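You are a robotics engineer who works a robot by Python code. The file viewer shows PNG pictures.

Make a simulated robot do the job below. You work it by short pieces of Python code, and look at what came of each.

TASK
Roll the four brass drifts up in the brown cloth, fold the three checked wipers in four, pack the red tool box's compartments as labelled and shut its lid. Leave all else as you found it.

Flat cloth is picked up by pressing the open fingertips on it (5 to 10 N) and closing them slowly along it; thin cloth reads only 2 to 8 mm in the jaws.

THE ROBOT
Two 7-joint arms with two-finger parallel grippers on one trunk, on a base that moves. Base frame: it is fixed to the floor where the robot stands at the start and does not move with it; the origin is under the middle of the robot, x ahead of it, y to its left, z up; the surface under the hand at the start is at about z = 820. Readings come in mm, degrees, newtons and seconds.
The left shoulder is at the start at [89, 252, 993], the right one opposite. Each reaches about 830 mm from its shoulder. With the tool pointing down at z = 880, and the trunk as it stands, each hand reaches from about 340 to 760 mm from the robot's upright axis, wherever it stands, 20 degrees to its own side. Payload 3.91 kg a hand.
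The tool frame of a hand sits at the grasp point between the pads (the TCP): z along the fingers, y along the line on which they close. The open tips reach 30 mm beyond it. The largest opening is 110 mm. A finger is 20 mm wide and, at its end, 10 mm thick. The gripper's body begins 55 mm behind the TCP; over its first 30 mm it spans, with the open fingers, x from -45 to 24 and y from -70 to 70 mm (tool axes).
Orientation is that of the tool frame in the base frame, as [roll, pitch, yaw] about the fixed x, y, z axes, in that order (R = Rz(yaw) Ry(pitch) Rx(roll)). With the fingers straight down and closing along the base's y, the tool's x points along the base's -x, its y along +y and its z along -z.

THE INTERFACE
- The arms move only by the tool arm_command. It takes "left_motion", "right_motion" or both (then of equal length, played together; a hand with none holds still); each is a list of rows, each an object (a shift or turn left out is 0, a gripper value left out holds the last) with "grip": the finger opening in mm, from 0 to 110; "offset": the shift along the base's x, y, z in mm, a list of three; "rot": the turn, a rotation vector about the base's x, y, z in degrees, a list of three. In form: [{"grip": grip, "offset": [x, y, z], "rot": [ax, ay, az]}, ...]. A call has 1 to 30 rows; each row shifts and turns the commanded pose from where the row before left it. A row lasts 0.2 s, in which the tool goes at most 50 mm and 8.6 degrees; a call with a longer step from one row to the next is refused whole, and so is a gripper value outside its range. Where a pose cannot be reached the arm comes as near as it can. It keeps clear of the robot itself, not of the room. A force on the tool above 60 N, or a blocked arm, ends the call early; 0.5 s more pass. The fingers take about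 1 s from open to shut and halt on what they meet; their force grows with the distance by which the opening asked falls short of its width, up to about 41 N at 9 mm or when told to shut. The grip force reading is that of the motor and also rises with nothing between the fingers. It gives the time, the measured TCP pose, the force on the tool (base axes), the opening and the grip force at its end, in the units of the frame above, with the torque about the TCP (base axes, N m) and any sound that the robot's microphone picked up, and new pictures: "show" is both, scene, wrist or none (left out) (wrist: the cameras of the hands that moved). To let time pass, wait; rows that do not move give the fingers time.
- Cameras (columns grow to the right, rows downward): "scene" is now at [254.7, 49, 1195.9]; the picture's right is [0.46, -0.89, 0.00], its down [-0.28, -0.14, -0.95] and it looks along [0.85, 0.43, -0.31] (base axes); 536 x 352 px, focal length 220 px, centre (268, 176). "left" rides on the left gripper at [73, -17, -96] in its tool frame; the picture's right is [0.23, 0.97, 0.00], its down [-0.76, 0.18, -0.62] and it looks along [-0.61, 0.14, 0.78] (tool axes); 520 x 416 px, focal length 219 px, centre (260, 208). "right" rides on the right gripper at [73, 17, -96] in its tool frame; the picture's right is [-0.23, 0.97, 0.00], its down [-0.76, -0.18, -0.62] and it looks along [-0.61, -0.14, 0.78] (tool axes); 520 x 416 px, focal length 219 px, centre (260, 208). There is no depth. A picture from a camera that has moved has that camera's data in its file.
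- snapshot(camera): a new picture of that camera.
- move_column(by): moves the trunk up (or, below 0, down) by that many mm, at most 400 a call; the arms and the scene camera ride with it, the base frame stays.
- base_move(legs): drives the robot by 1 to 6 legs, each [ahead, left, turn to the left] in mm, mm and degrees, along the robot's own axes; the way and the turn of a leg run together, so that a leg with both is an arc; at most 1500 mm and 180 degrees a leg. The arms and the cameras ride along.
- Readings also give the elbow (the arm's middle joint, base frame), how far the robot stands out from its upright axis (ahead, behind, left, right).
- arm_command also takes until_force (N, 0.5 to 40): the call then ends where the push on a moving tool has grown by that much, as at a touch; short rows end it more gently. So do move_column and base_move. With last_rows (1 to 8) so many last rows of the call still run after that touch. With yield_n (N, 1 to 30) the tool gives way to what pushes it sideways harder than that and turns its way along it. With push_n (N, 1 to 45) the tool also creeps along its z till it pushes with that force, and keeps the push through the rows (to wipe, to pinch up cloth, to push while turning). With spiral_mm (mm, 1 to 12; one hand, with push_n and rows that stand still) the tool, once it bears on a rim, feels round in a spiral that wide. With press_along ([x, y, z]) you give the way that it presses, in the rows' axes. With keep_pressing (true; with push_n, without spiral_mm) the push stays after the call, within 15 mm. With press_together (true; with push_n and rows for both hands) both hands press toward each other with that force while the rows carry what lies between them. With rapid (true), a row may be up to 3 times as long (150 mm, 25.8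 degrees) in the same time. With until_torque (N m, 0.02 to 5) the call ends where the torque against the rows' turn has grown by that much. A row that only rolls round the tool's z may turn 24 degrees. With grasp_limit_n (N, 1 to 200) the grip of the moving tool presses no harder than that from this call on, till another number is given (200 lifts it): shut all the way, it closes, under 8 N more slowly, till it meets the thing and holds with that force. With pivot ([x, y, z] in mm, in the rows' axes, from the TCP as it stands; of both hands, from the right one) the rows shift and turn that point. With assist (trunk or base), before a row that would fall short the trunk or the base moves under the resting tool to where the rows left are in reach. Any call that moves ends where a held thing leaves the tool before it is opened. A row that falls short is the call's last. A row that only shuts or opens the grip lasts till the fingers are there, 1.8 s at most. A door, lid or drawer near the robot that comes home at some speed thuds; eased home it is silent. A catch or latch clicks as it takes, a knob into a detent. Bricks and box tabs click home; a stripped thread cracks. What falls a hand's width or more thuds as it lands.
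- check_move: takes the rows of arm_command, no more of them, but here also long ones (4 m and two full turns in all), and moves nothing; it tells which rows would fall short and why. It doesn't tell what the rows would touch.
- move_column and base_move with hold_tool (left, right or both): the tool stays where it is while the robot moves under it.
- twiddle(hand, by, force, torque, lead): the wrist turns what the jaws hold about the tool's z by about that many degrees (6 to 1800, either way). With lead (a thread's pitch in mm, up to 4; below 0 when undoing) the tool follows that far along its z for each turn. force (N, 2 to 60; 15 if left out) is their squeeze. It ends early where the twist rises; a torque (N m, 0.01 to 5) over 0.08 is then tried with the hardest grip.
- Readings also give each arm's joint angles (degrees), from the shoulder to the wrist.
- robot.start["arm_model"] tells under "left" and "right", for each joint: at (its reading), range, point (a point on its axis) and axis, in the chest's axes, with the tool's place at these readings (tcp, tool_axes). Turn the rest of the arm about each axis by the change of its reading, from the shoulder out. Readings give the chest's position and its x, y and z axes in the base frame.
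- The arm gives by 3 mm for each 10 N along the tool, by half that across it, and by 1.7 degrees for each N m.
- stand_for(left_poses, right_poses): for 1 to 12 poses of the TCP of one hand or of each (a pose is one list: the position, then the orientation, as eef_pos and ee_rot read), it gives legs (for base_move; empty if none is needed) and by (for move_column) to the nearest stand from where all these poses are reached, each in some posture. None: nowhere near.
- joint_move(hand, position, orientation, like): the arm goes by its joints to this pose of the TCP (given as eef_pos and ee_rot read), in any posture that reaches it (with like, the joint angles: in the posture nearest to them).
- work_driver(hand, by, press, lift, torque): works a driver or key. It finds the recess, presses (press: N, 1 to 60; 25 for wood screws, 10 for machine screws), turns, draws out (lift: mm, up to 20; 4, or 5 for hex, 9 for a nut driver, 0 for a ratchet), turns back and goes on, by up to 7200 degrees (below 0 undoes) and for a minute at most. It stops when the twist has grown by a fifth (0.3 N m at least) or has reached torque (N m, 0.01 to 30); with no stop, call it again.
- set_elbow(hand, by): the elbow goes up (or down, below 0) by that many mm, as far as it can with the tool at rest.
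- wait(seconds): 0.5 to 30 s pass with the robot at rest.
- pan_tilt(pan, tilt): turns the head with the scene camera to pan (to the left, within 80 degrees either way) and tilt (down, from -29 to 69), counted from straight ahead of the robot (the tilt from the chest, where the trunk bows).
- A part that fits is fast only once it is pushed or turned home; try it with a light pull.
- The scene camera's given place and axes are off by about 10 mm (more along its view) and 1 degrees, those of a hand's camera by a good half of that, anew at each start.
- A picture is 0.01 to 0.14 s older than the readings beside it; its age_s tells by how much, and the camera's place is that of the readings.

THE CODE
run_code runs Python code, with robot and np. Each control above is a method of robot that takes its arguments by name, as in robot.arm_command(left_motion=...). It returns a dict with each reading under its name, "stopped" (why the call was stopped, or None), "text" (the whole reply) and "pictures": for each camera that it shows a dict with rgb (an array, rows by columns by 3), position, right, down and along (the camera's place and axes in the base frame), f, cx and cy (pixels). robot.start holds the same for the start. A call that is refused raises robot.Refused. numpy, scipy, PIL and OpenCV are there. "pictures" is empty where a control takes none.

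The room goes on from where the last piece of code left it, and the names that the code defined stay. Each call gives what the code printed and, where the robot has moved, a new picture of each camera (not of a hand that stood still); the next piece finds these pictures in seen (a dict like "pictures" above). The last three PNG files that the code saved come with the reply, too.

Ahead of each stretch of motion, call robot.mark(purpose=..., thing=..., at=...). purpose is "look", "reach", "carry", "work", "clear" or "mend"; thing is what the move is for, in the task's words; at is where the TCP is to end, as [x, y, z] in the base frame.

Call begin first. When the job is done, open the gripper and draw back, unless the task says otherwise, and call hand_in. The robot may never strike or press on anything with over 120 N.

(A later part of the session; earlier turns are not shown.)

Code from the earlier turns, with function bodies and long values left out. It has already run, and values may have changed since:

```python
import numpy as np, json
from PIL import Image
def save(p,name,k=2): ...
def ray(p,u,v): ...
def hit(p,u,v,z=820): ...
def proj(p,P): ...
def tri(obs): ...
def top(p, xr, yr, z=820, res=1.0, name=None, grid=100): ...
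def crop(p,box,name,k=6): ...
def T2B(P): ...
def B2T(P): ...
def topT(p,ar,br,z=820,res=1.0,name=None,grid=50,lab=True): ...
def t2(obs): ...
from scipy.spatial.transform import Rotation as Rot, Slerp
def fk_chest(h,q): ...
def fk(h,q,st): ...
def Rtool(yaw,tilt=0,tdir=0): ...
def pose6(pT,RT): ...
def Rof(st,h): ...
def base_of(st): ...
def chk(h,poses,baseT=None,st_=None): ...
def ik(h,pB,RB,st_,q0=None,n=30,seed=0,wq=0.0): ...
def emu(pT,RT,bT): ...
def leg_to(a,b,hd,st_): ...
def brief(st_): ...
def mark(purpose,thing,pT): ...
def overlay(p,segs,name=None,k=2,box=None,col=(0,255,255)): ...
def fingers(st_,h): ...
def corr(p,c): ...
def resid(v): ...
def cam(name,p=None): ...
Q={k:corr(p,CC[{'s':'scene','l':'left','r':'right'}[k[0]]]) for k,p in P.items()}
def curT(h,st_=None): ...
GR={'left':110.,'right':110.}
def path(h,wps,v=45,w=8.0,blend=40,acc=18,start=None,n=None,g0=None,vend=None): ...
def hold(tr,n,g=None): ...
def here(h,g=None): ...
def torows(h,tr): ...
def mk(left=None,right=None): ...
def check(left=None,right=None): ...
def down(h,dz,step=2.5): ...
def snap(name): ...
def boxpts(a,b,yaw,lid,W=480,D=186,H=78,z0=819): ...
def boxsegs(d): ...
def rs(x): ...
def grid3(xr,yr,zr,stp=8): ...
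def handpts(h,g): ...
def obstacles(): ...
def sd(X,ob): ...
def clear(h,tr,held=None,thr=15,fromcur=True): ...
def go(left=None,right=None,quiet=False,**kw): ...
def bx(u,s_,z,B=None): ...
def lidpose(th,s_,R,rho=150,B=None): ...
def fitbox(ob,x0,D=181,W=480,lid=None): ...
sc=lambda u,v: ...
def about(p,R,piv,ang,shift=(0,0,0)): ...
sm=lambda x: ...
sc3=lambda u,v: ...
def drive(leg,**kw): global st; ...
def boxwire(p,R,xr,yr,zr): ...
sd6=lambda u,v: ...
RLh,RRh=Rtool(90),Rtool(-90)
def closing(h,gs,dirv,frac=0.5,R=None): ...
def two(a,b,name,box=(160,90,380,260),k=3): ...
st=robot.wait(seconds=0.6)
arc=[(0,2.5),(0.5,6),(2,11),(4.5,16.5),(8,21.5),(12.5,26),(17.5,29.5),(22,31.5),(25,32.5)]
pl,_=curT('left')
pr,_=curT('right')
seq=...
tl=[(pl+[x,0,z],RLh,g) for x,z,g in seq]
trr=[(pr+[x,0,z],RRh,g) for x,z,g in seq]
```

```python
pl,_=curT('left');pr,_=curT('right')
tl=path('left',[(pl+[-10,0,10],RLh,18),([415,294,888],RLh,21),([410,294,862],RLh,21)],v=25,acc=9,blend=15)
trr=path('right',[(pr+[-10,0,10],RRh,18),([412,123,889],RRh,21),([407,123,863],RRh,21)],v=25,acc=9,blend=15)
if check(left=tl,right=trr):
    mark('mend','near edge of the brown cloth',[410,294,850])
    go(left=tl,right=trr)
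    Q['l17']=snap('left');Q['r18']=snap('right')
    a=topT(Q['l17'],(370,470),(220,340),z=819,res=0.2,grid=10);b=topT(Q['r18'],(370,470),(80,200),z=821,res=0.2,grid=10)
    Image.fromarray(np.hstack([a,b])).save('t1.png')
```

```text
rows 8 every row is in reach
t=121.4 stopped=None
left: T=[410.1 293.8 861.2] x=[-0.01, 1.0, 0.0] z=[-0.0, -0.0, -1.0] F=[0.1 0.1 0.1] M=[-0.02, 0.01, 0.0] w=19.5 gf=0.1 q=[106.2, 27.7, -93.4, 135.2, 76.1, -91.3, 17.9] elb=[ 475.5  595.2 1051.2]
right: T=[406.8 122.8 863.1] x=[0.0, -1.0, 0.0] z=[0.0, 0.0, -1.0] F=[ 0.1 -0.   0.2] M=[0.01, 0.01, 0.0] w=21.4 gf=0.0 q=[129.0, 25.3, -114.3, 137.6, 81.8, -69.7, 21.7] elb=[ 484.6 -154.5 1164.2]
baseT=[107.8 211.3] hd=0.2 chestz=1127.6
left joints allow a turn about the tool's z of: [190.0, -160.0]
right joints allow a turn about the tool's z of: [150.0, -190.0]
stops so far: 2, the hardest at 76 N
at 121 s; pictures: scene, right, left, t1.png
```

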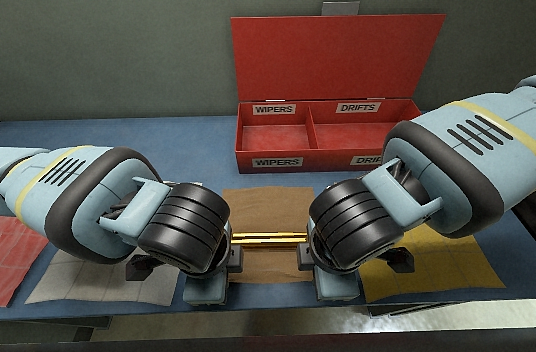

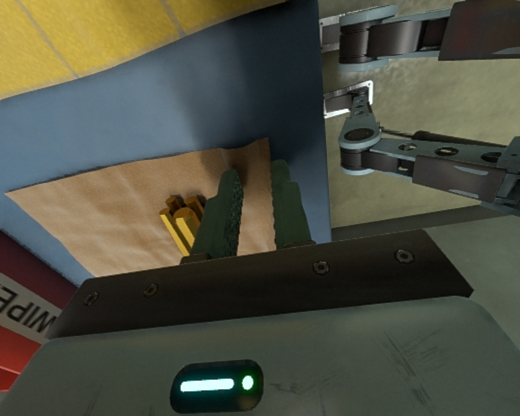

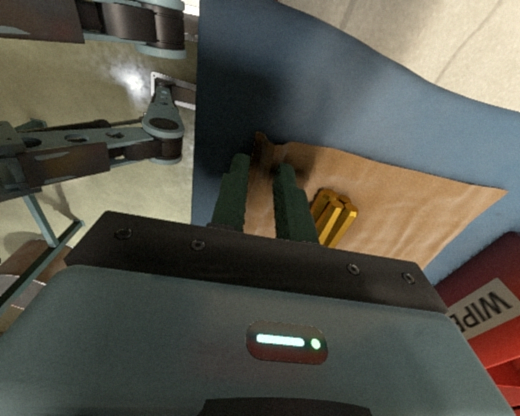

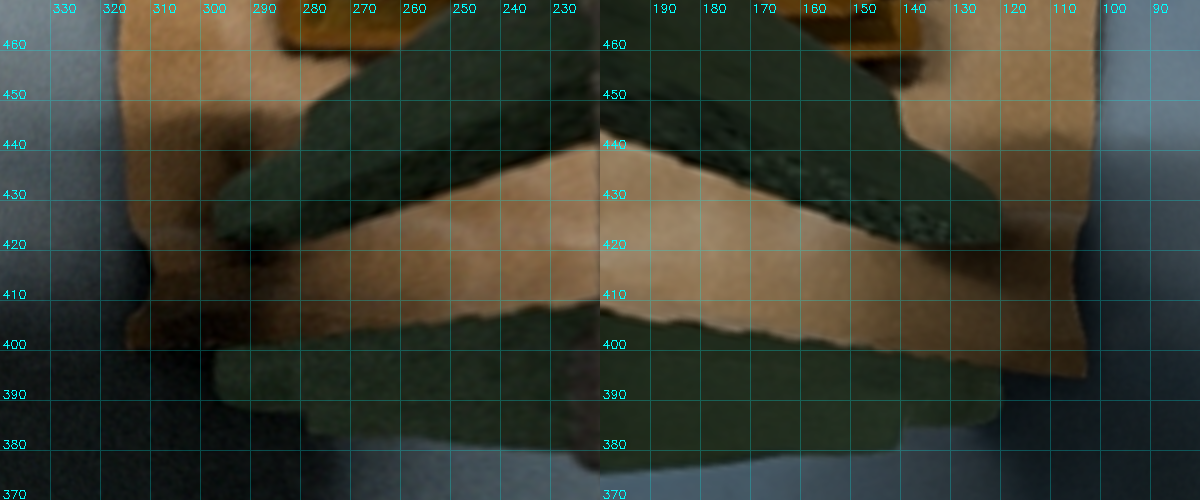

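```python
pl,_=curT('left');pr,_=curT('right')
mark('work','near edge of the brown cloth',[418,294,848.5])
tl=[(pl+[-0.3,0,-4],RLh,21),(pl+[-0.3,0,-6],RLh,21)];trr=[(pr+[-1,0,-4],RRh,21),(pr+[-1,0,-6],RRh,21)]
tl+=hold(tl,4);trr+=hold(trr,4)
for g,x in [(17,2),(13,4),(0,6.5),(0,8),(0,8.5),(0,8.5)]:
    tl.append((tl[5][0]+[x,0,0],RLh,g));trr.append((trr[5][0]+[x,0,0],RRh,g))
go(left=tl,right=trr,push_n=7)
Q['l18']=snap('left');Q['r19']=snap('right');two(Q['l18'],Q['r19'],'c.png')
```

```text
t=124.2 stopped=None
left: T=[417.6 293.3 848.8] x=[0.0, 1.0, -0.0] z=[0.0, -0.0, -1.0] F=[-1.8 -1.   5.4] M=[-0.04, -0.05, 0.01] w=5.6 gf=8.3 q=[105.1, 28.0, -94.5, 133.5, 73.9, -90.4, 15.5] elb=[ 473.1  597.1 1044.8]
right: T=[413.5 123.4 850.5] x=[-0.0, -1.0, 0.0] z=[-0.0, -0.0, -1.0] F=[-1.4 -0.8  8.3] M=[0.01, 0.06, 0.01] w=1.7 gf=41.2 q=[127.3, 25.1, -115.3, 135.4, 80.4, -69.3, 20.5] elb=[ 486.3 -153.  1153.8]
baseT=[107.8 211.3] hd=0.2 chestz=1127.7
left joints allow a turn about the tool's z of: [190.0, -160.0]
right joints allow a turn about the tool's z of: [150.0, -190.0]
stops so far: 2, the hardest at 76 N
at 124 s; pictures: scene, right, left, c.png
```

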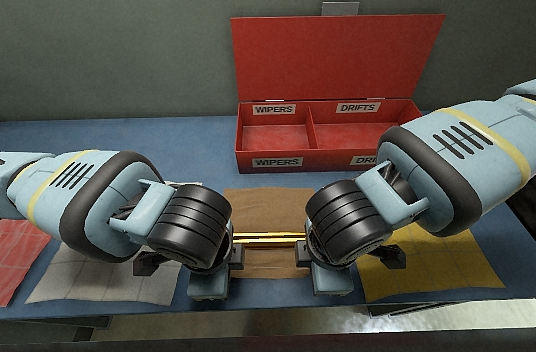

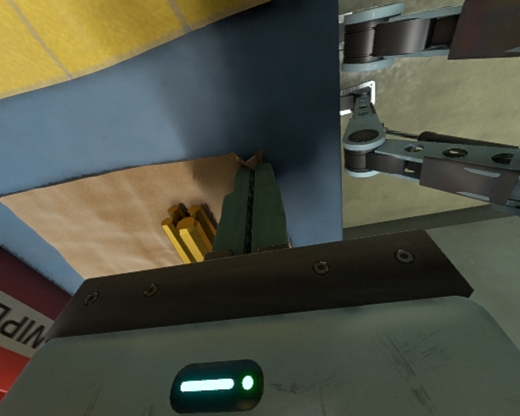

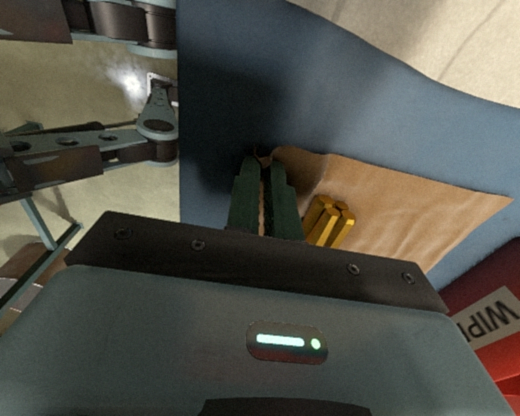

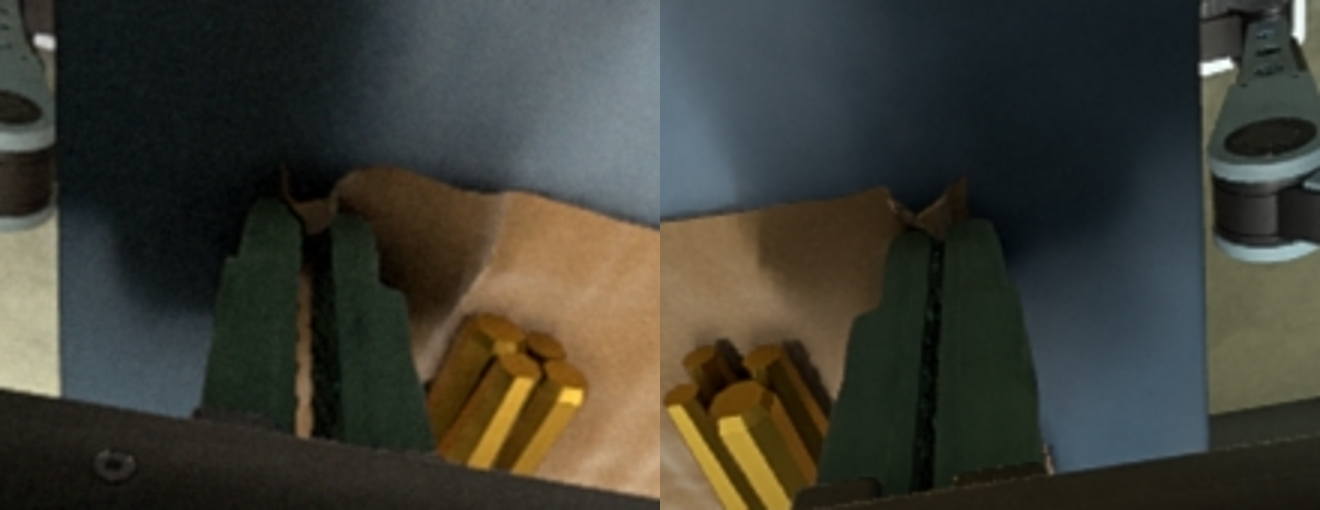

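```python
def tiltR(R,tilt,tdir):
    d=np.array([np.cos(np.radians(tdir)),np.sin(np.radians(tdir)),0])
    return Rot.from_rotvec(np.cross([0,0,-1.],d)*np.radians(tilt)).as_matrix()@R
pl,_=curT('left');pr,_=curT('right')
JL=pl+[0,0,-30];JR=pr+[0,0,-30]
arc=[(0,3,0),(1,8,0),(4,15,3),(9,23,7),(15,29.5,12),(22,34.5,17),(30,37.5,22),(38,38.5,27),(45,37,31),(50,35,34),(53,33.5,35),(55,32.5,35)]
def tipposes(J,R0,arc,tdir,dirv,g=0,zoff=2.2,db=0):
    out=[]
    for i,(x,z,t) in enumerate(arc):
        R=tiltR(R0,t,tdir);out.append((J+np.array(dirv,float)*x+[0,db*min(1,(i+1)/5),z+zoff]-30*R[:,2],R,g))
    return out
tl=tipposes(JL,RLh,arc,180,[1,0,0],db=1.5);trr=tipposes(JR,RRh,arc,180,[1,0,0],db=-1.5)
clear('left',tl,None,20);clear('right',trr,None,20)
if check(left=tl,right=trr):
    mark('work','near edge of the brown cloth',tl[-1][0])
    go(left=tl,right=trr)
    Q['l19']=snap('left');Q['r20']=snap('right');Q['s20']=snap('scene')
    two(Q['l19'],Q['r20'],'c.png');crop(Q['s20'],(190,170,350,310),'d.png',6)
```

```text
left clearance: {'fing-table': (6.0, 1)}
right clearance: {'fing-table': (7.7, 1)}
rows 12 every row is in reach
t=126.9 stopped=None
left: T=[490.  295.8 875.6] x=[0.0, 1.0, -0.0] z=[-0.57, -0.0, -0.82] F=[ 0.4 -0.5  0. ] M=[-0.03, 0.02, 0.01] w=1.7 gf=41.4 q=[103.4, 24.9, -85.4, 98.1, 110.0, -99.9, -14.6] elb=[ 478.5  580.3 1037.9]
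right: T=[486.6 121.4 877.2] x=[-0.0, -1.0, -0.0] z=[-0.57, 0.0, -0.82] F=[0.1 0.5 0.3] M=[0.03, 0.0, -0.01] w=1.7 gf=41.1 q=[120.8, 25.7, -107.4, 100.3, 122.9, -84.8, -22.0] elb=[ 488.6 -155.  1120.9]
baseT=[107.8 211.3] hd=0.2 chestz=1126.5
left joints allow a turn about the tool's z of: [160.0, -220.0]
right joints allow a turn about the tool's z of: [220.0, -160.0]
stops so far: 2, the hardest at 76 N
at 127 s; pictures: scene, right, left, c.png, d.png
```

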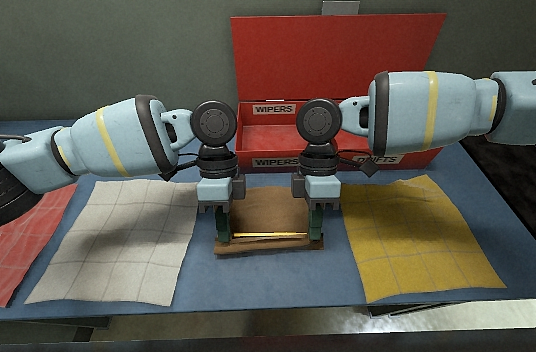

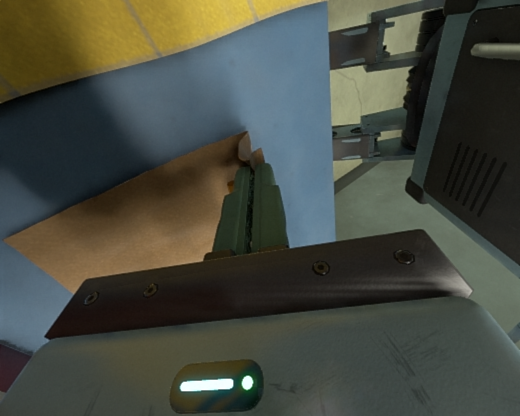

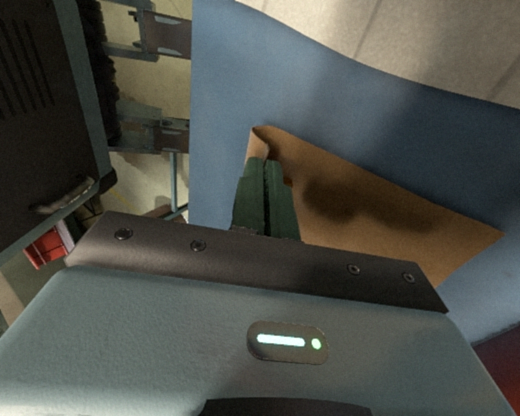

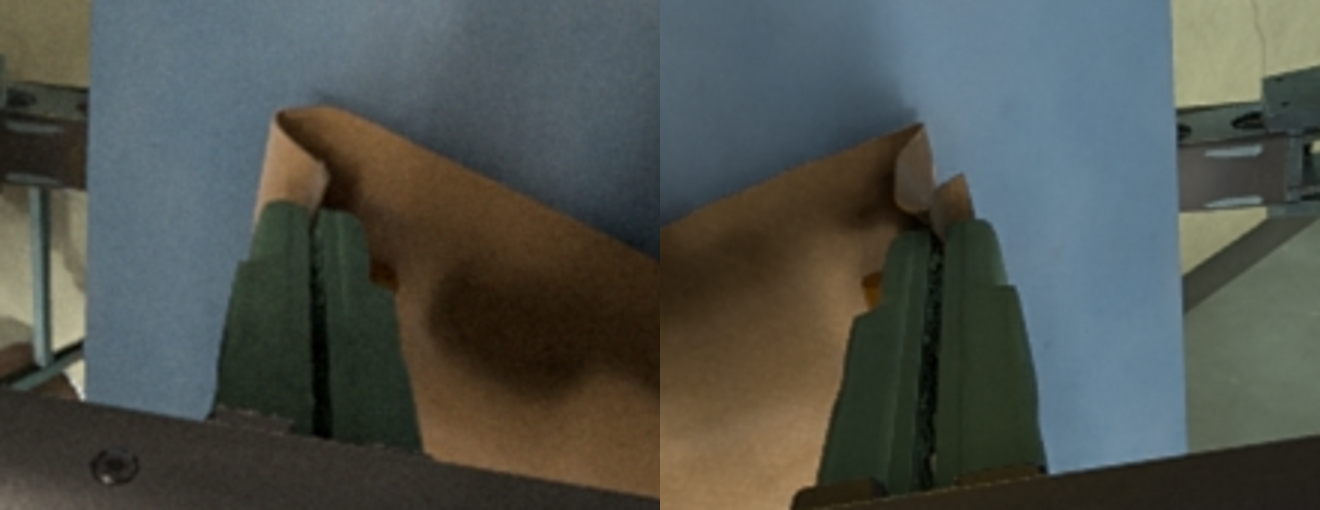

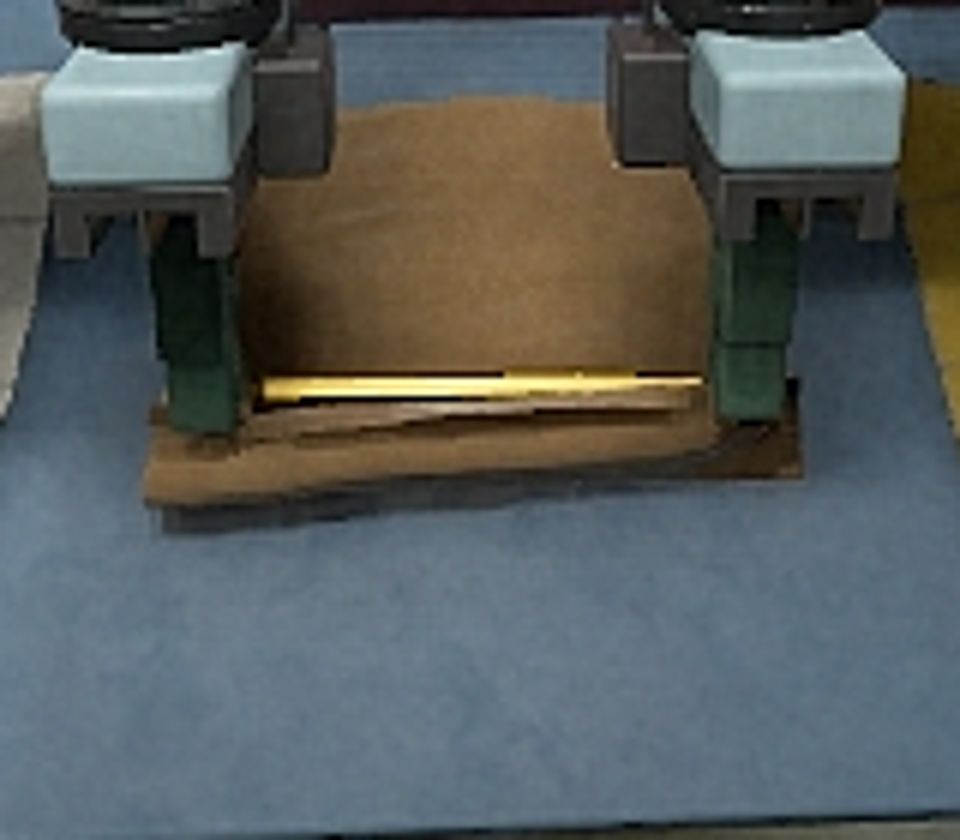

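```python
pl,Rl=curT('left');pr,Rr_=curT('right')
tl=[(pl+[x,0,z],Rl,0) for x,z in [(3,0),(7,0),(11,-0.5),(14,-1),(15,-1.2)]]
trr=[(pr+[x,0,z],Rr_,0) for x,z in [(1,0),(3,0),(5,-0.3),(6.5,-0.6),(7,-0.8)]]
go(left=tl+hold(tl,2),right=trr+hold(trr,2))
Q['l19']=snap('left');Q['r20']=snap('right');Q['s20']=snap('scene')
two(Q['l19'],Q['r20'],'c.png');crop(Q['s20'],(190,170,350,310),'d.png',6)
```

```text
t=128.4 stopped=None
left: T=[505.5 295.9 874.5] x=[0.0, 1.0, -0.0] z=[-0.57, -0.0, -0.82] F=[-0.1  0.1  0. ] M=[-0.06, -0.05, 0.04] w=1.7 gf=40.8 q=[103.6, 23.8, -85.1, 94.3, 109.6, -101.1, -17.0] elb=[ 480.5  574.2 1038.1]
right: T=[493.6 121.7 875.9] x=[-0.0, -1.0, -0.0] z=[-0.57, 0.0, -0.82] F=[-0.2  0.5  0.5] M=[0.05, -0.03, -0.01] w=1.7 gf=40.7 q=[120.5, 25.2, -107.2, 98.7, 122.8, -85.5, -22.9] elb=[ 489.3 -153.  1119. ]
baseT=[107.8 211.3] hd=0.2 chestz=1126.4
left joints allow a turn about the tool's z of: [150.0, -220.0]
right joints allow a turn about the tool's z of: [220.0, -160.0]
stops so far: 2, the hardest at 76 N
at 128 s; pictures: scene, right, left, c.png, d.png
```

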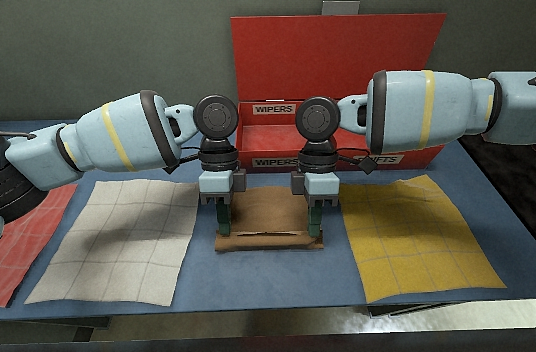

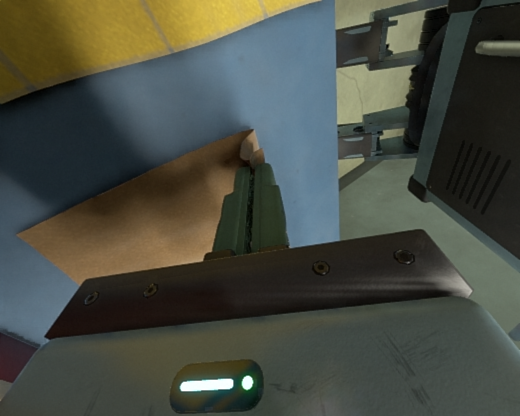

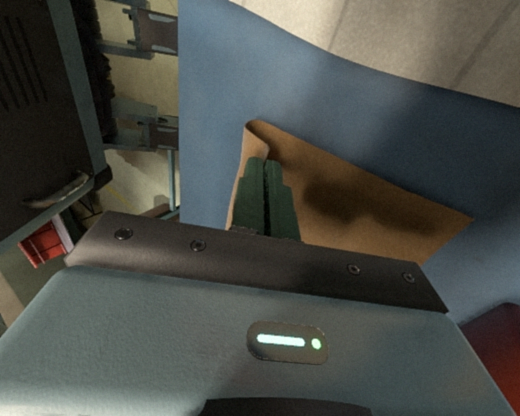

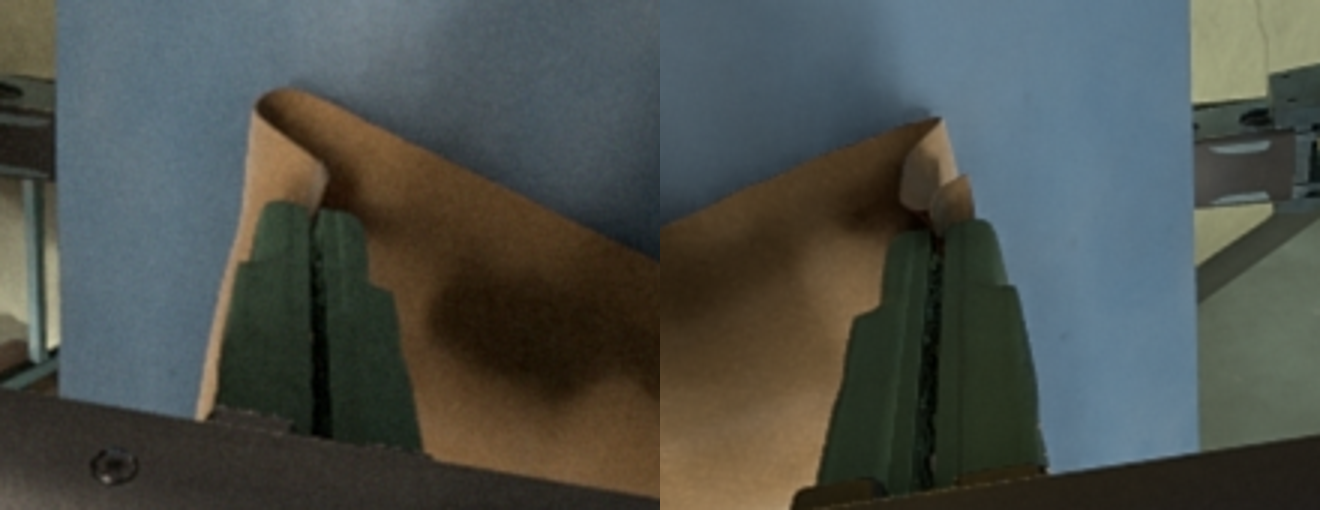

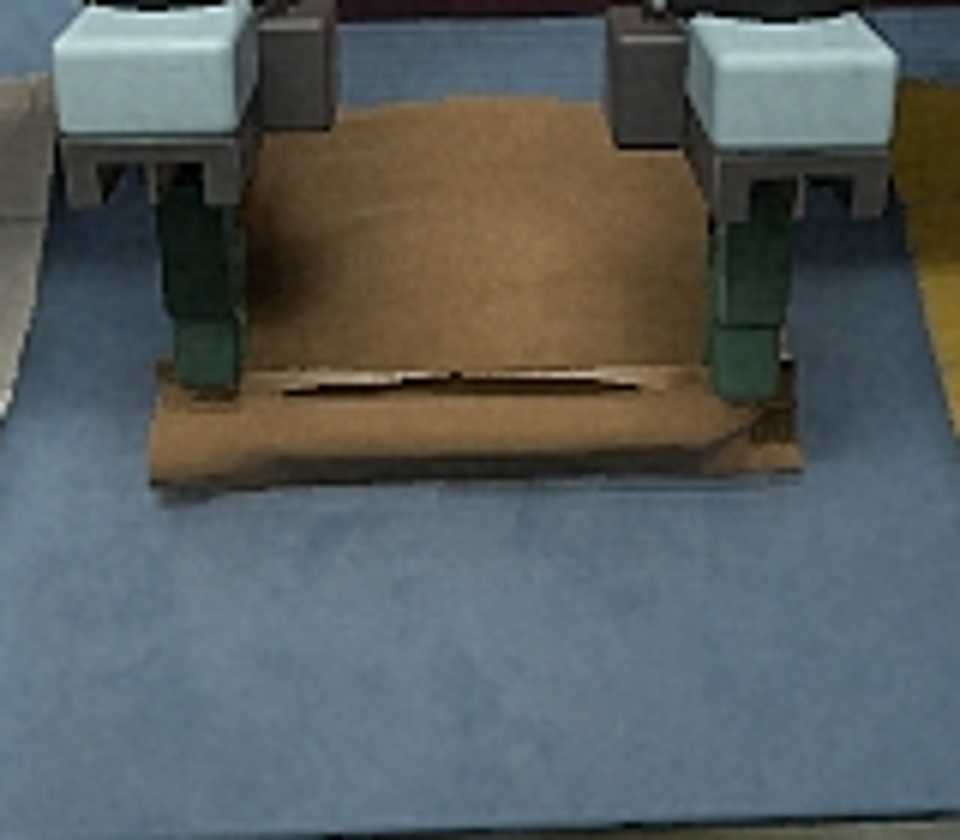

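```python
pl,Rl=curT('left');pr,Rr_=curT('right')
seq=[(0,0,0),(2,0,14),(5,-1,14),(10,-3,14),(16,-5,14),(22,-6,14),(28,-5,14)]
tl=[(pl+[x,0,z],Rl,g) for x,z,g in seq];trr=[(pr+[x*1.1,0,z],Rr_,g) for x,z,g in seq]
tl+=path('left',[([570,294,885],tiltR(RLh,12,180),20),([596,294,863],RLh,24)],start=tl[-1][:2],g0=14,v=20,acc=8,n=7)
trr+=path('right',[([566,123,886],tiltR(RRh,12,180),20),([594,123,864],RRh,24)],start=trr[-1][:2],g0=14,v=20,acc=8,n=7)
clear('left',tl,None,15);clear('right',trr,None,15)
if check(left=tl,right=trr):
    mark('reach','far edge of the brown cloth',tl[-1][0])
    go(left=tl,right=trr)
    Q['l20']=snap('left');Q['r21']=snap('right');Q['s21']=snap('scene')
    crop(Q['s21'],(190,170,350,310),'d.png',6)
    a=topT(Q['l20'],(440,650),(200,340),z=819,res=0.25,grid=10);b=topT(Q['r21'],(440,650),(80,220),z=821,res=0.25,grid=10)
    Image.fromarray(np.hstack([a,b])).save('t1.png')
```

```text
left clearance: {'body-front': (12.9, 7), 'body-lw': (12.9, 7)}
right clearance: {}
rows 14 every row is in reach
t=131.6 stopped=None
left: T=[595.6 293.4 863.3] x=[0.0, 1.0, 0.0] z=[-0.01, 0.0, -1.0] F=[-0.1  0.6  0.4] M=[-0.07, -0.04, 0.0] w=22.4 gf=0.0 q=[109.9, 25.0, -90.1, 99.3, 82.1, -87.6, -15.8] elb=[ 485.3  580.7 1070.1]
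right: T=[594.3 122.7 863.8] x=[-0.0, -1.0, 0.01] z=[-0.0, -0.01, -1.0] F=[-0.  -0.3  0.1] M=[0.06, 0.02, 0.0] w=23.8 gf=0.1 q=[127.4, 24.2, -112.2, 101.0, 94.9, -70.7, -15.4] elb=[ 487.9 -148.4 1154.9]
baseT=[107.8 211.3] hd=0.2 chestz=1126.4
left joints allow a turn about the tool's z of: [150.0, -190.0]
right joints allow a turn about the tool's z of: [190.0, -150.0]
stops so far: 2, the hardest at 76 N
at 132 s; pictures: scene, right, left, d.png, t1.png
```

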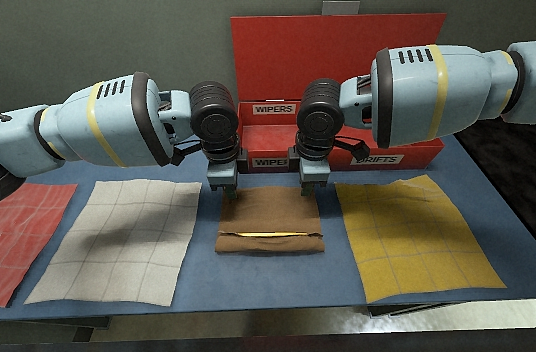

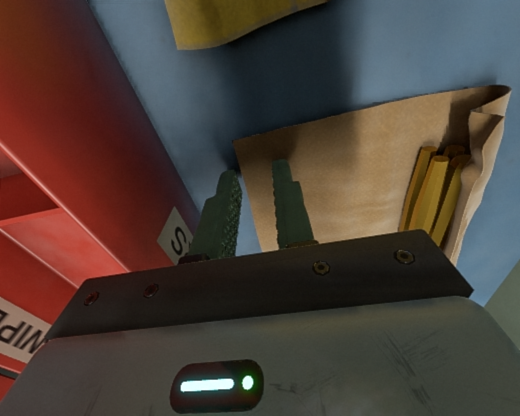

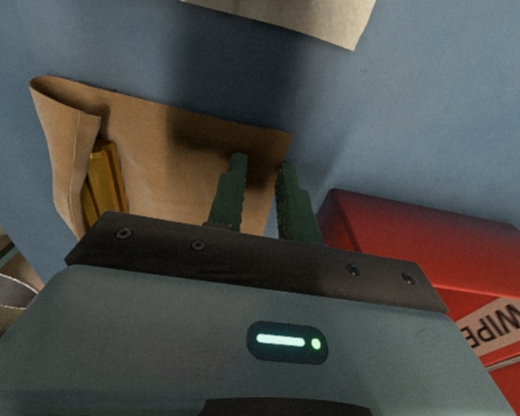

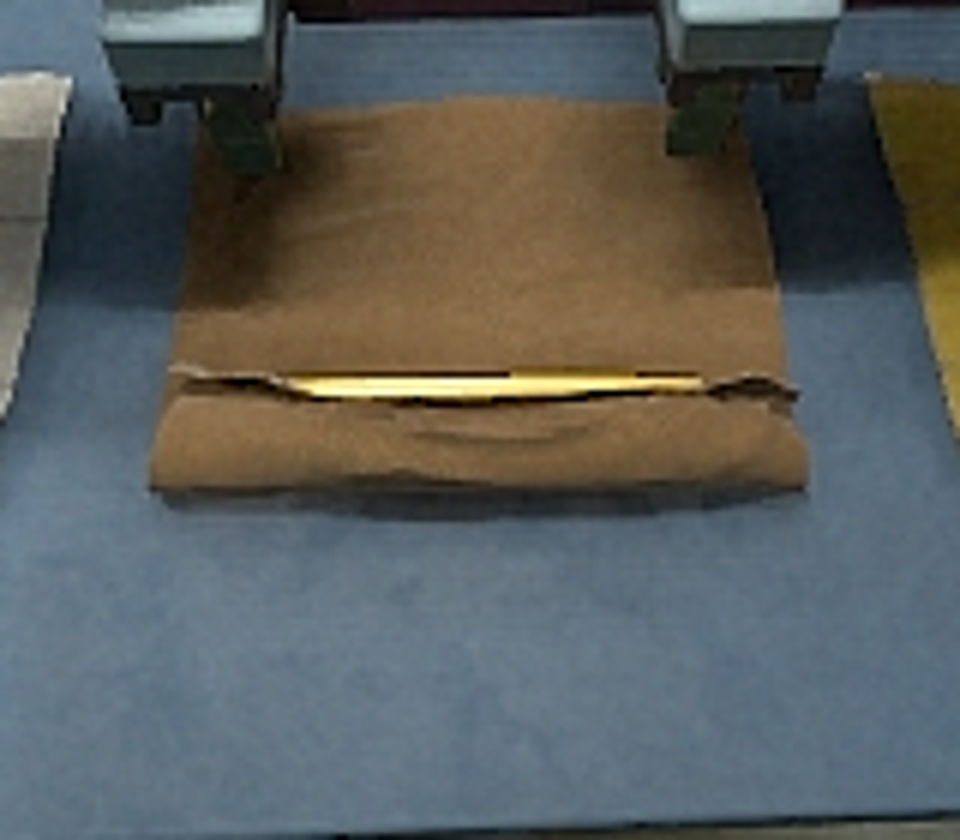

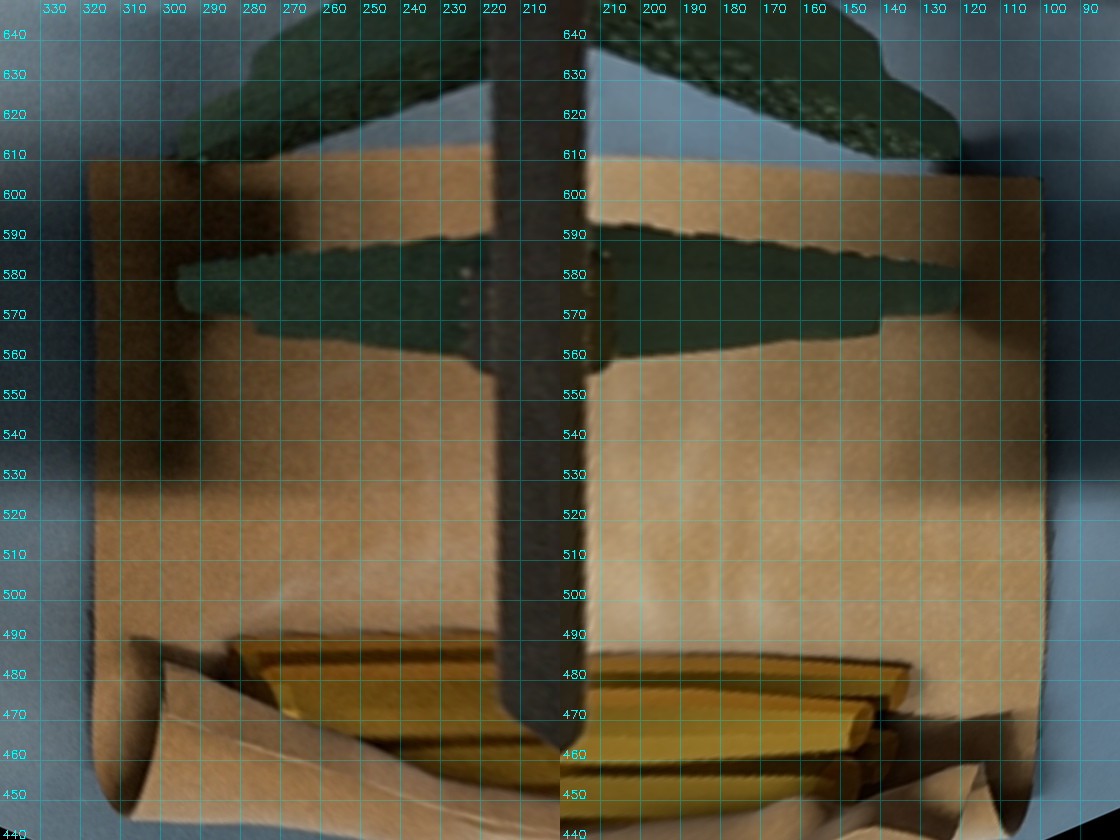

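```python
pl,_=curT('left');pr,_=curT('right')
mark('work','far edge of the brown cloth',[586,294,848.5])
tl=[(np.array([595,294,z]),RLh,24) for z in (859,856)];trr=[(np.array([590.7,123,z]),RRh,24) for z in (860,857.5)]
tl+=hold(tl,5);trr+=hold(trr,5)
for g,x in [(20,2),(16,4),(12,6),(0,8),(0,9.5),(0,10),(0,10)]:
    tl.append((tl[6][0]-[x,0,0],RLh,g));trr.append((trr[6][0]-[x,0,0],RRh,g))
go(left=tl,right=trr,push_n=7)
Q['l21']=snap('left');Q['r22']=snap('right');two(Q['l21'],Q['r22'],'c.png')
```

```text
t=134.8 stopped=None
left: T=[586.1 294.1 848.5] x=[-0.01, 1.0, 0.0] z=[0.01, 0.0, -1.0] F=[1.3 0.  6.1] M=[-0.01, -0.07, -0.01] w=2.0 gf=5.5 q=[108.3, 25.6, -90.8, 101.4, 79.5, -86.6, -13.5] elb=[ 482.3  584.4 1061. ]
right: T=[581.8 123.3 850.2] x=[0.0, -1.0, -0.01] z=[0.01, 0.01, -1.0] F=[1.4 0.8 6.6] M=[0.03, 0.01, 0.01] w=1.7 gf=41.0 q=[126.0, 25.1, -112.6, 103.8, 92.0, -69.0, -12.9] elb=[ 487.5 -152.4 1146.1]
baseT=[107.8 211.3] hd=0.2 chestz=1126.4
left joints allow a turn about the tool's z of: [160.0, -190.0]
right joints allow a turn about the tool's z of: [180.0, -150.0]
stops so far: 2, the hardest at 76 N
at 135 s; pictures: scene, right, left, c.png
```

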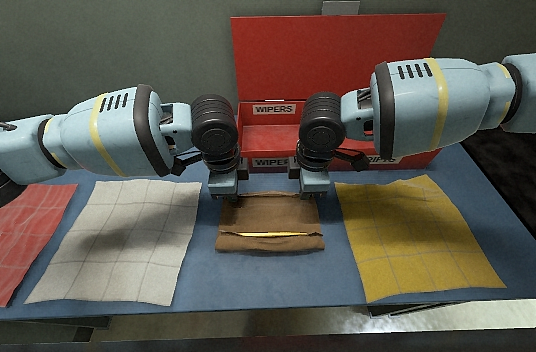

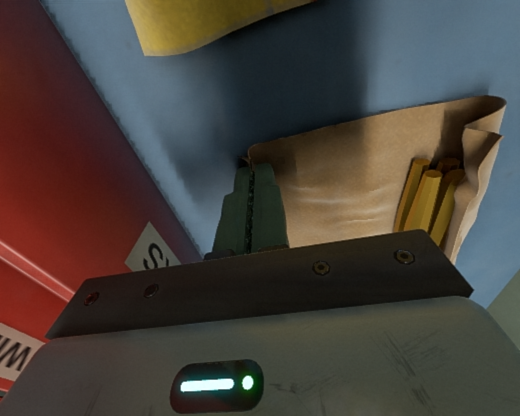

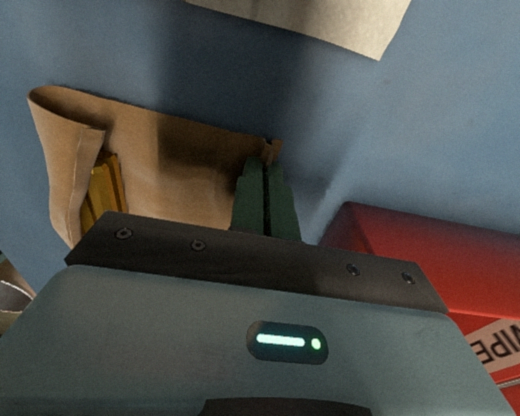

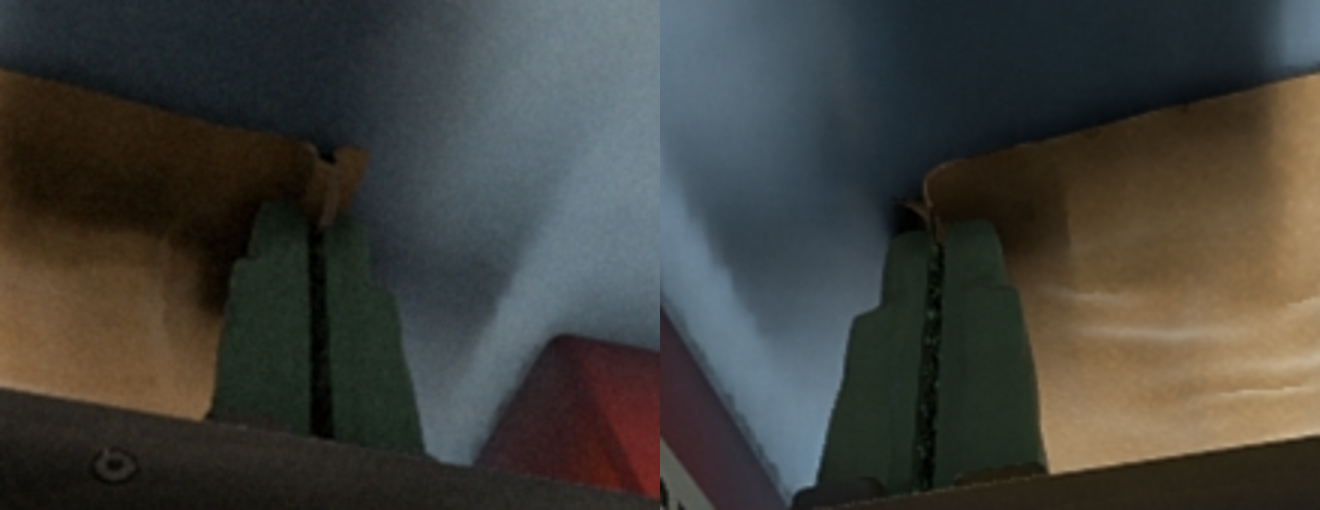

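```python
pl,_=curT('left');pr,_=curT('right')
JL=pl+[0,0,-30];JR=pr+[0,0,-30]
pts=[(101.5,3),(100,11),(96,27),(87,46),(73,64),(55,78),(33,88),(9,92),(-14,89),(-33,80),(-47,68),(-56,55),(-60,45),(-61,40)]
arc=[(102-x,z,0) for x,z in pts]
tl=tipposes(JL,RLh,arc,0,[-1,0,0],db=1.5);trr=tipposes(JR,RRh,arc,0,[-1,0,0],db=-1.5)
if check(left=tl,right=trr):
    mark('work','brown cloth',tl[-1][0])
    go(left=tl,right=trr)
    Q['l22']=snap('left');Q['r23']=snap('right');Q['s22']=snap('scene')
    two(Q['l22'],Q['r23'],'c.png');crop(Q['s22'],(190,170,350,310),'d.png',6)
```

```text
rows 14 every row is in reach
t=138.1 stopped=None
left: T=[422.4 294.2 888.6] x=[0.01, 1.0, -0.01] z=[-0.0, -0.01, -1.0] F=[-0.1 -4.6  0.4] M=[-0.2, -0.1, 0.01] w=2.0 gf=5.4 q=[110.0, 28.4, -90.4, 134.4, 81.7, -91.7, 15.5] elb=[ 477.8  598.5 1071.9]
right: T=[417.2 122.9 889.8] x=[0.0, -1.0, -0.0] z=[-0.01, 0.0, -1.0] F=[ 0.3  4.7 -0.2] M=[0.21, 0.1, 0.01] w=1.7 gf=41.1 q=[132.4, 26.9, -111.2, 136.5, 88.4, -70.6, 17.4] elb=[ 478.4 -162.8 1181. ]
baseT=[107.8 211.3] hd=0.2 chestz=1126.6
left joints allow a turn about the tool's z of: [190.0, -160.0]
right joints allow a turn about the tool's z of: [150.0, -190.0]
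stops so far: 2, the hardest at 76 N
at 138 s; pictures: scene, right, left, c.png, d.png
```

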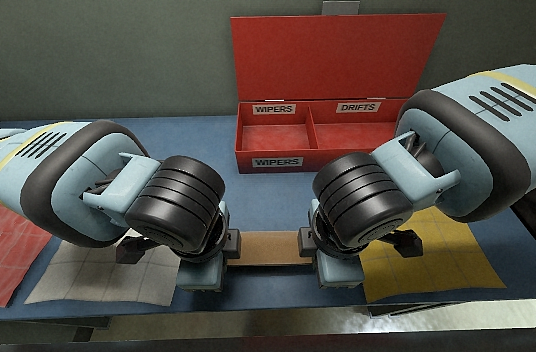

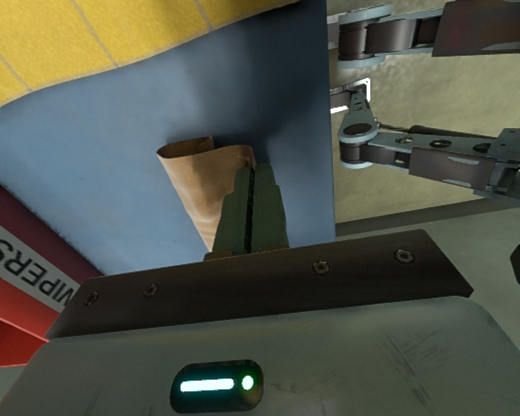

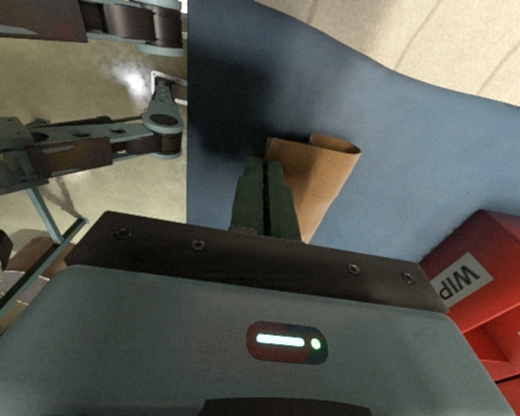

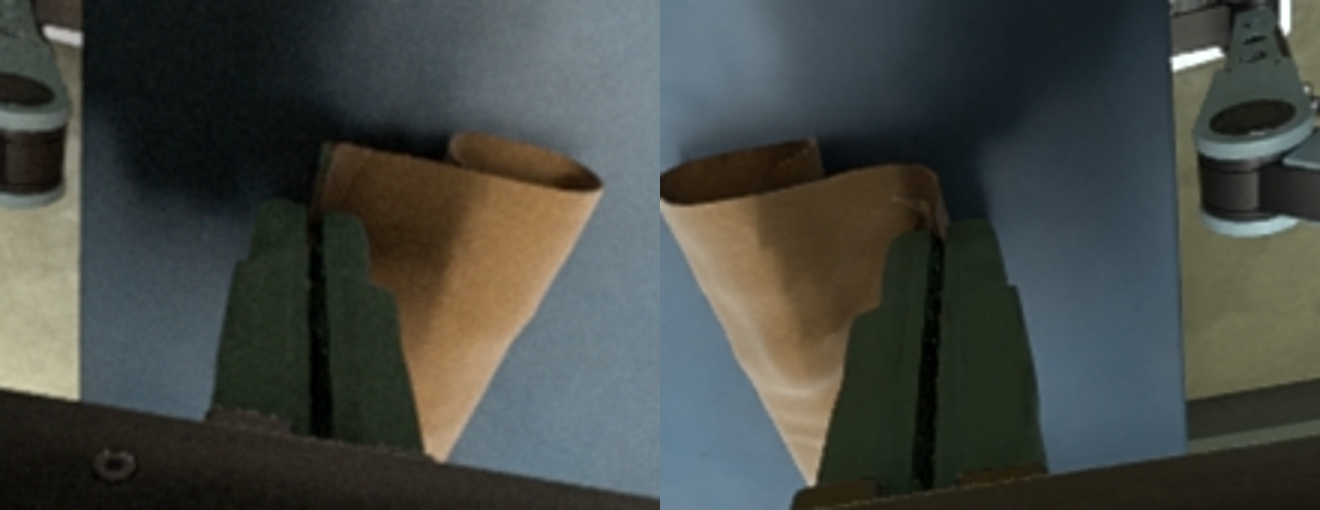

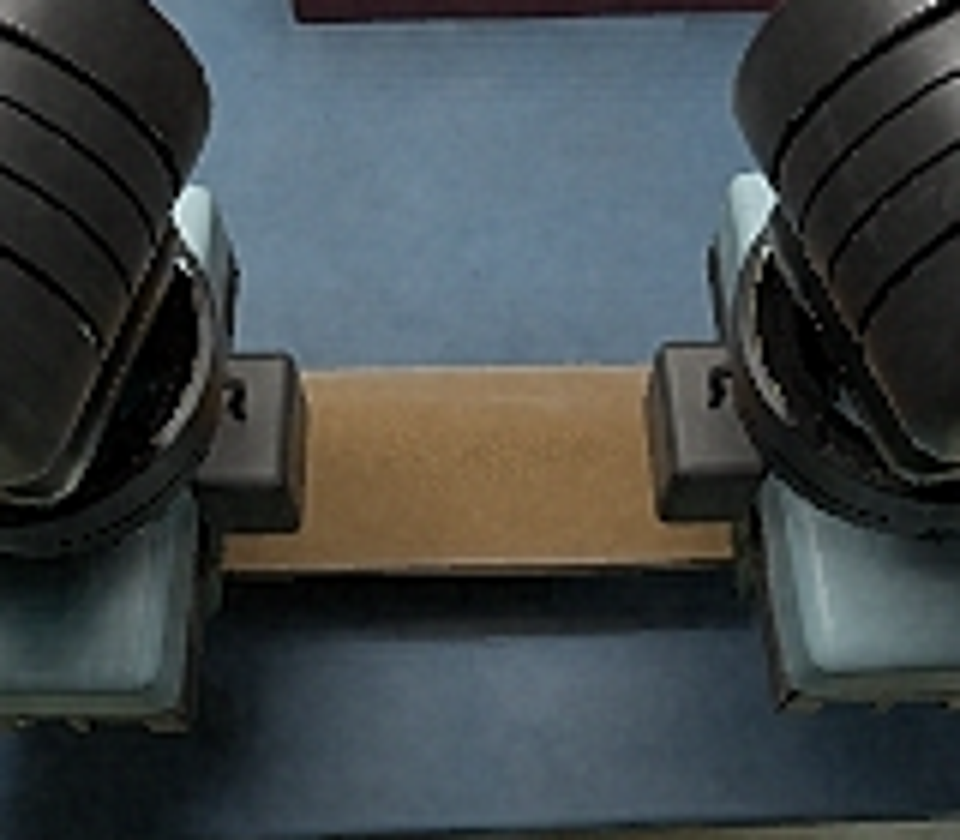

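```python
pl,_=curT('left');pr,_=curT('right')
seq=[(-0.5,-4,0),(-1,-10,0),(0,-17,0),(2,-23,0),(5,-28,0),(7,-31,0),(8,-32,0)]
tl=[(pl+[x,-1.3,z],RLh,g) for x,z,g in seq];trr=[(pr+[x,1.3,z],RRh,g) for x,z,g in seq]
mark('work','brown cloth',tl[-1][0])
go(left=tl,right=trr)
Q['l23']=snap('left');Q['r24']=snap('right')
two(Q['l23'],Q['r24'],'c.png',box=(150,90,390,260),k=3)
```

```text
t=139.9 stopped=None
left: T=[430.2 293.8 856.5] x=[-0.0, 1.0, 0.0] z=[-0.0, 0.0, -1.0] F=[-0.5 -2.6  0.4] M=[-0.12, -0.13, 0.0] w=2.0 gf=5.6 q=[106.6, 28.3, -94.0, 131.6, 76.0, -89.9, 13.7] elb=[ 473.7  598.9 1055. ]
right: T=[425.3 123.  857.2] x=[0.0, -1.0, 0.0] z=[0.0, -0.0, -1.0] F=[0.4 3.  0.1] M=[0.12, 0.08, 0.01] w=1.7 gf=41.2 q=[128.7, 25.6, -115.3, 134.1, 82.2, -68.8, 17.8] elb=[ 483.8 -156.4 1163.1]
baseT=[107.8 211.3] hd=0.2 chestz=1128.8
left joints allow a turn about the tool's z of: [190.0, -160.0]
right joints allow a turn about the tool's z of: [160.0, -190.0]
stops so far: 2, the hardest at 76 N
at 140 s; pictures: scene, right, left, c.png
```

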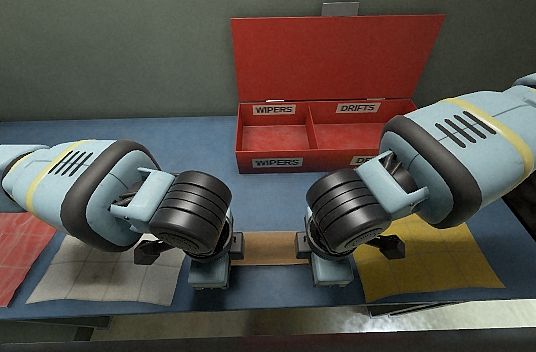

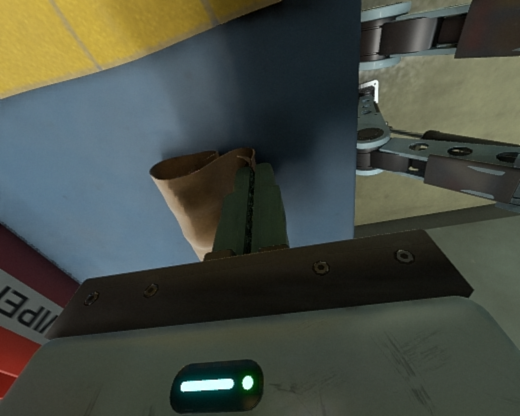

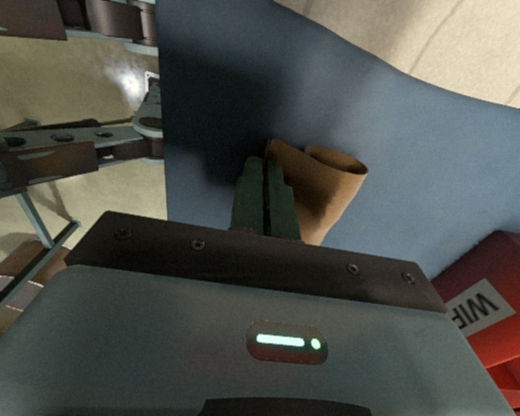

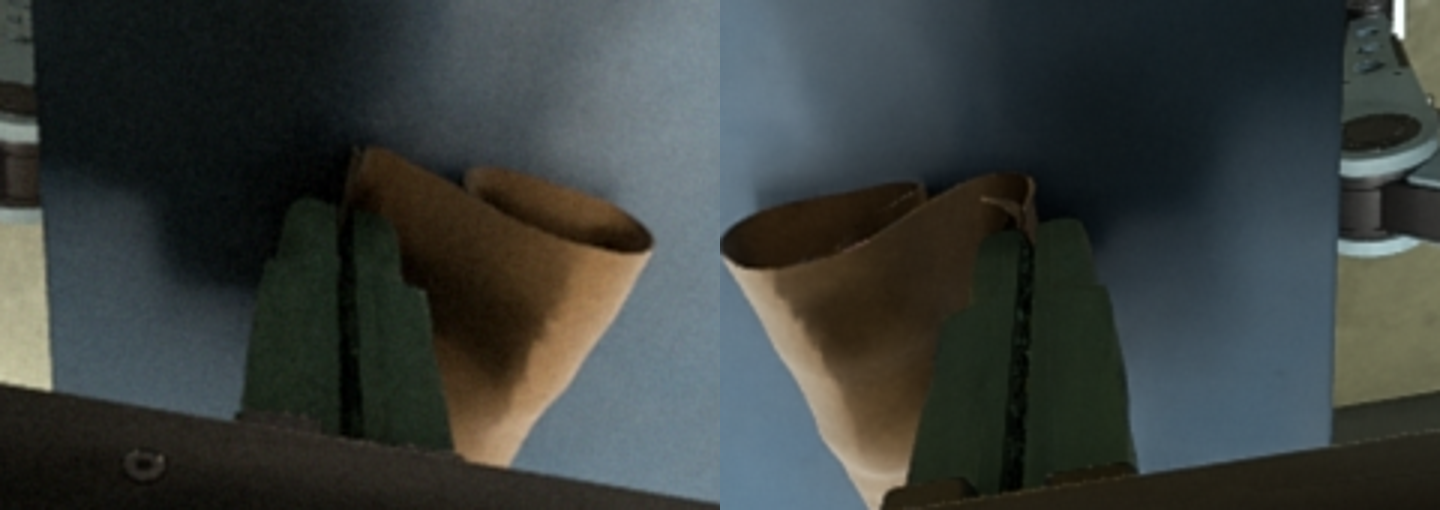

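```python
pl,_=curT('left');pr,_=curT('right')
tl=[(pl,RLh,0),(pl+[-2,0,0],RLh,14),(pl+[-5,0,2],RLh,18)];trr=[(pr,RRh,0),(pr+[-2,0,0],RRh,14),(pr+[-5,0,2],RRh,18)]
tl+=path('left',[(pl+[-10,0,45],None,30),([462,262,905],None,66)],start=tl[-1][:2],g0=18,v=25,acc=9,blend=15)
trr+=path('right',[(pr+[-10,0,45],None,24),([465,20,885],None,24)],start=trr[-1][:2],g0=18,v=30,acc=9,blend=15)
if check(left=tl,right=trr):
    mark('clear','brown cloth',tl[-1][0])
    go(left=tl,right=trr)
    Q['l24']=snap('left');Q['r25']=snap('right');Q['s23']=snap('scene')
    crop(Q['s23'],(190,170,350,310),'d.png',6);crop(Q['l24'],(170,40,370,250),'c.png',5);crop(Q['r25'],(170,140,350,260),'e.png',6)
```

```text
rows 12 every row is in reach
t=142.6 stopped=None
left: T=[461.9 262.3 904.5] x=[-0.0, 1.0, 0.01] z=[0.0, 0.01, -1.0] F=[-0.7  0.2  0.4] M=[0.0, -0.1, 0.0] w=66.3 gf=0.1 q=[111.7, 22.7, -87.8, 124.1, 84.6, -93.6, 11.1] elb=[ 491.1  568.1 1079.9]
right: T=[465.4  19.5 884.8] x=[-0.0, -1.0, 0.0] z=[0.0, -0.0, -1.0] F=[ 0.1 -0.4 -0.2] M=[0.04, 0.03, 0.0] w=23.8 gf=0.1 q=[135.0, 48.4, -117.4, 135.7, 86.9, -72.0, -4.5] elb=[ 411.2 -268.1 1172.1]
baseT=[107.8 211.3] hd=0.2 chestz=1126.4
left joints allow a turn about the tool's z of: [180.0, -160.0]
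right joints allow a turn about the tool's z of: [170.0, -160.0]
stops so far: 2, the hardest at 76 N
at 143 s; pictures: scene, right, left, d.png, c.png, e.png
```

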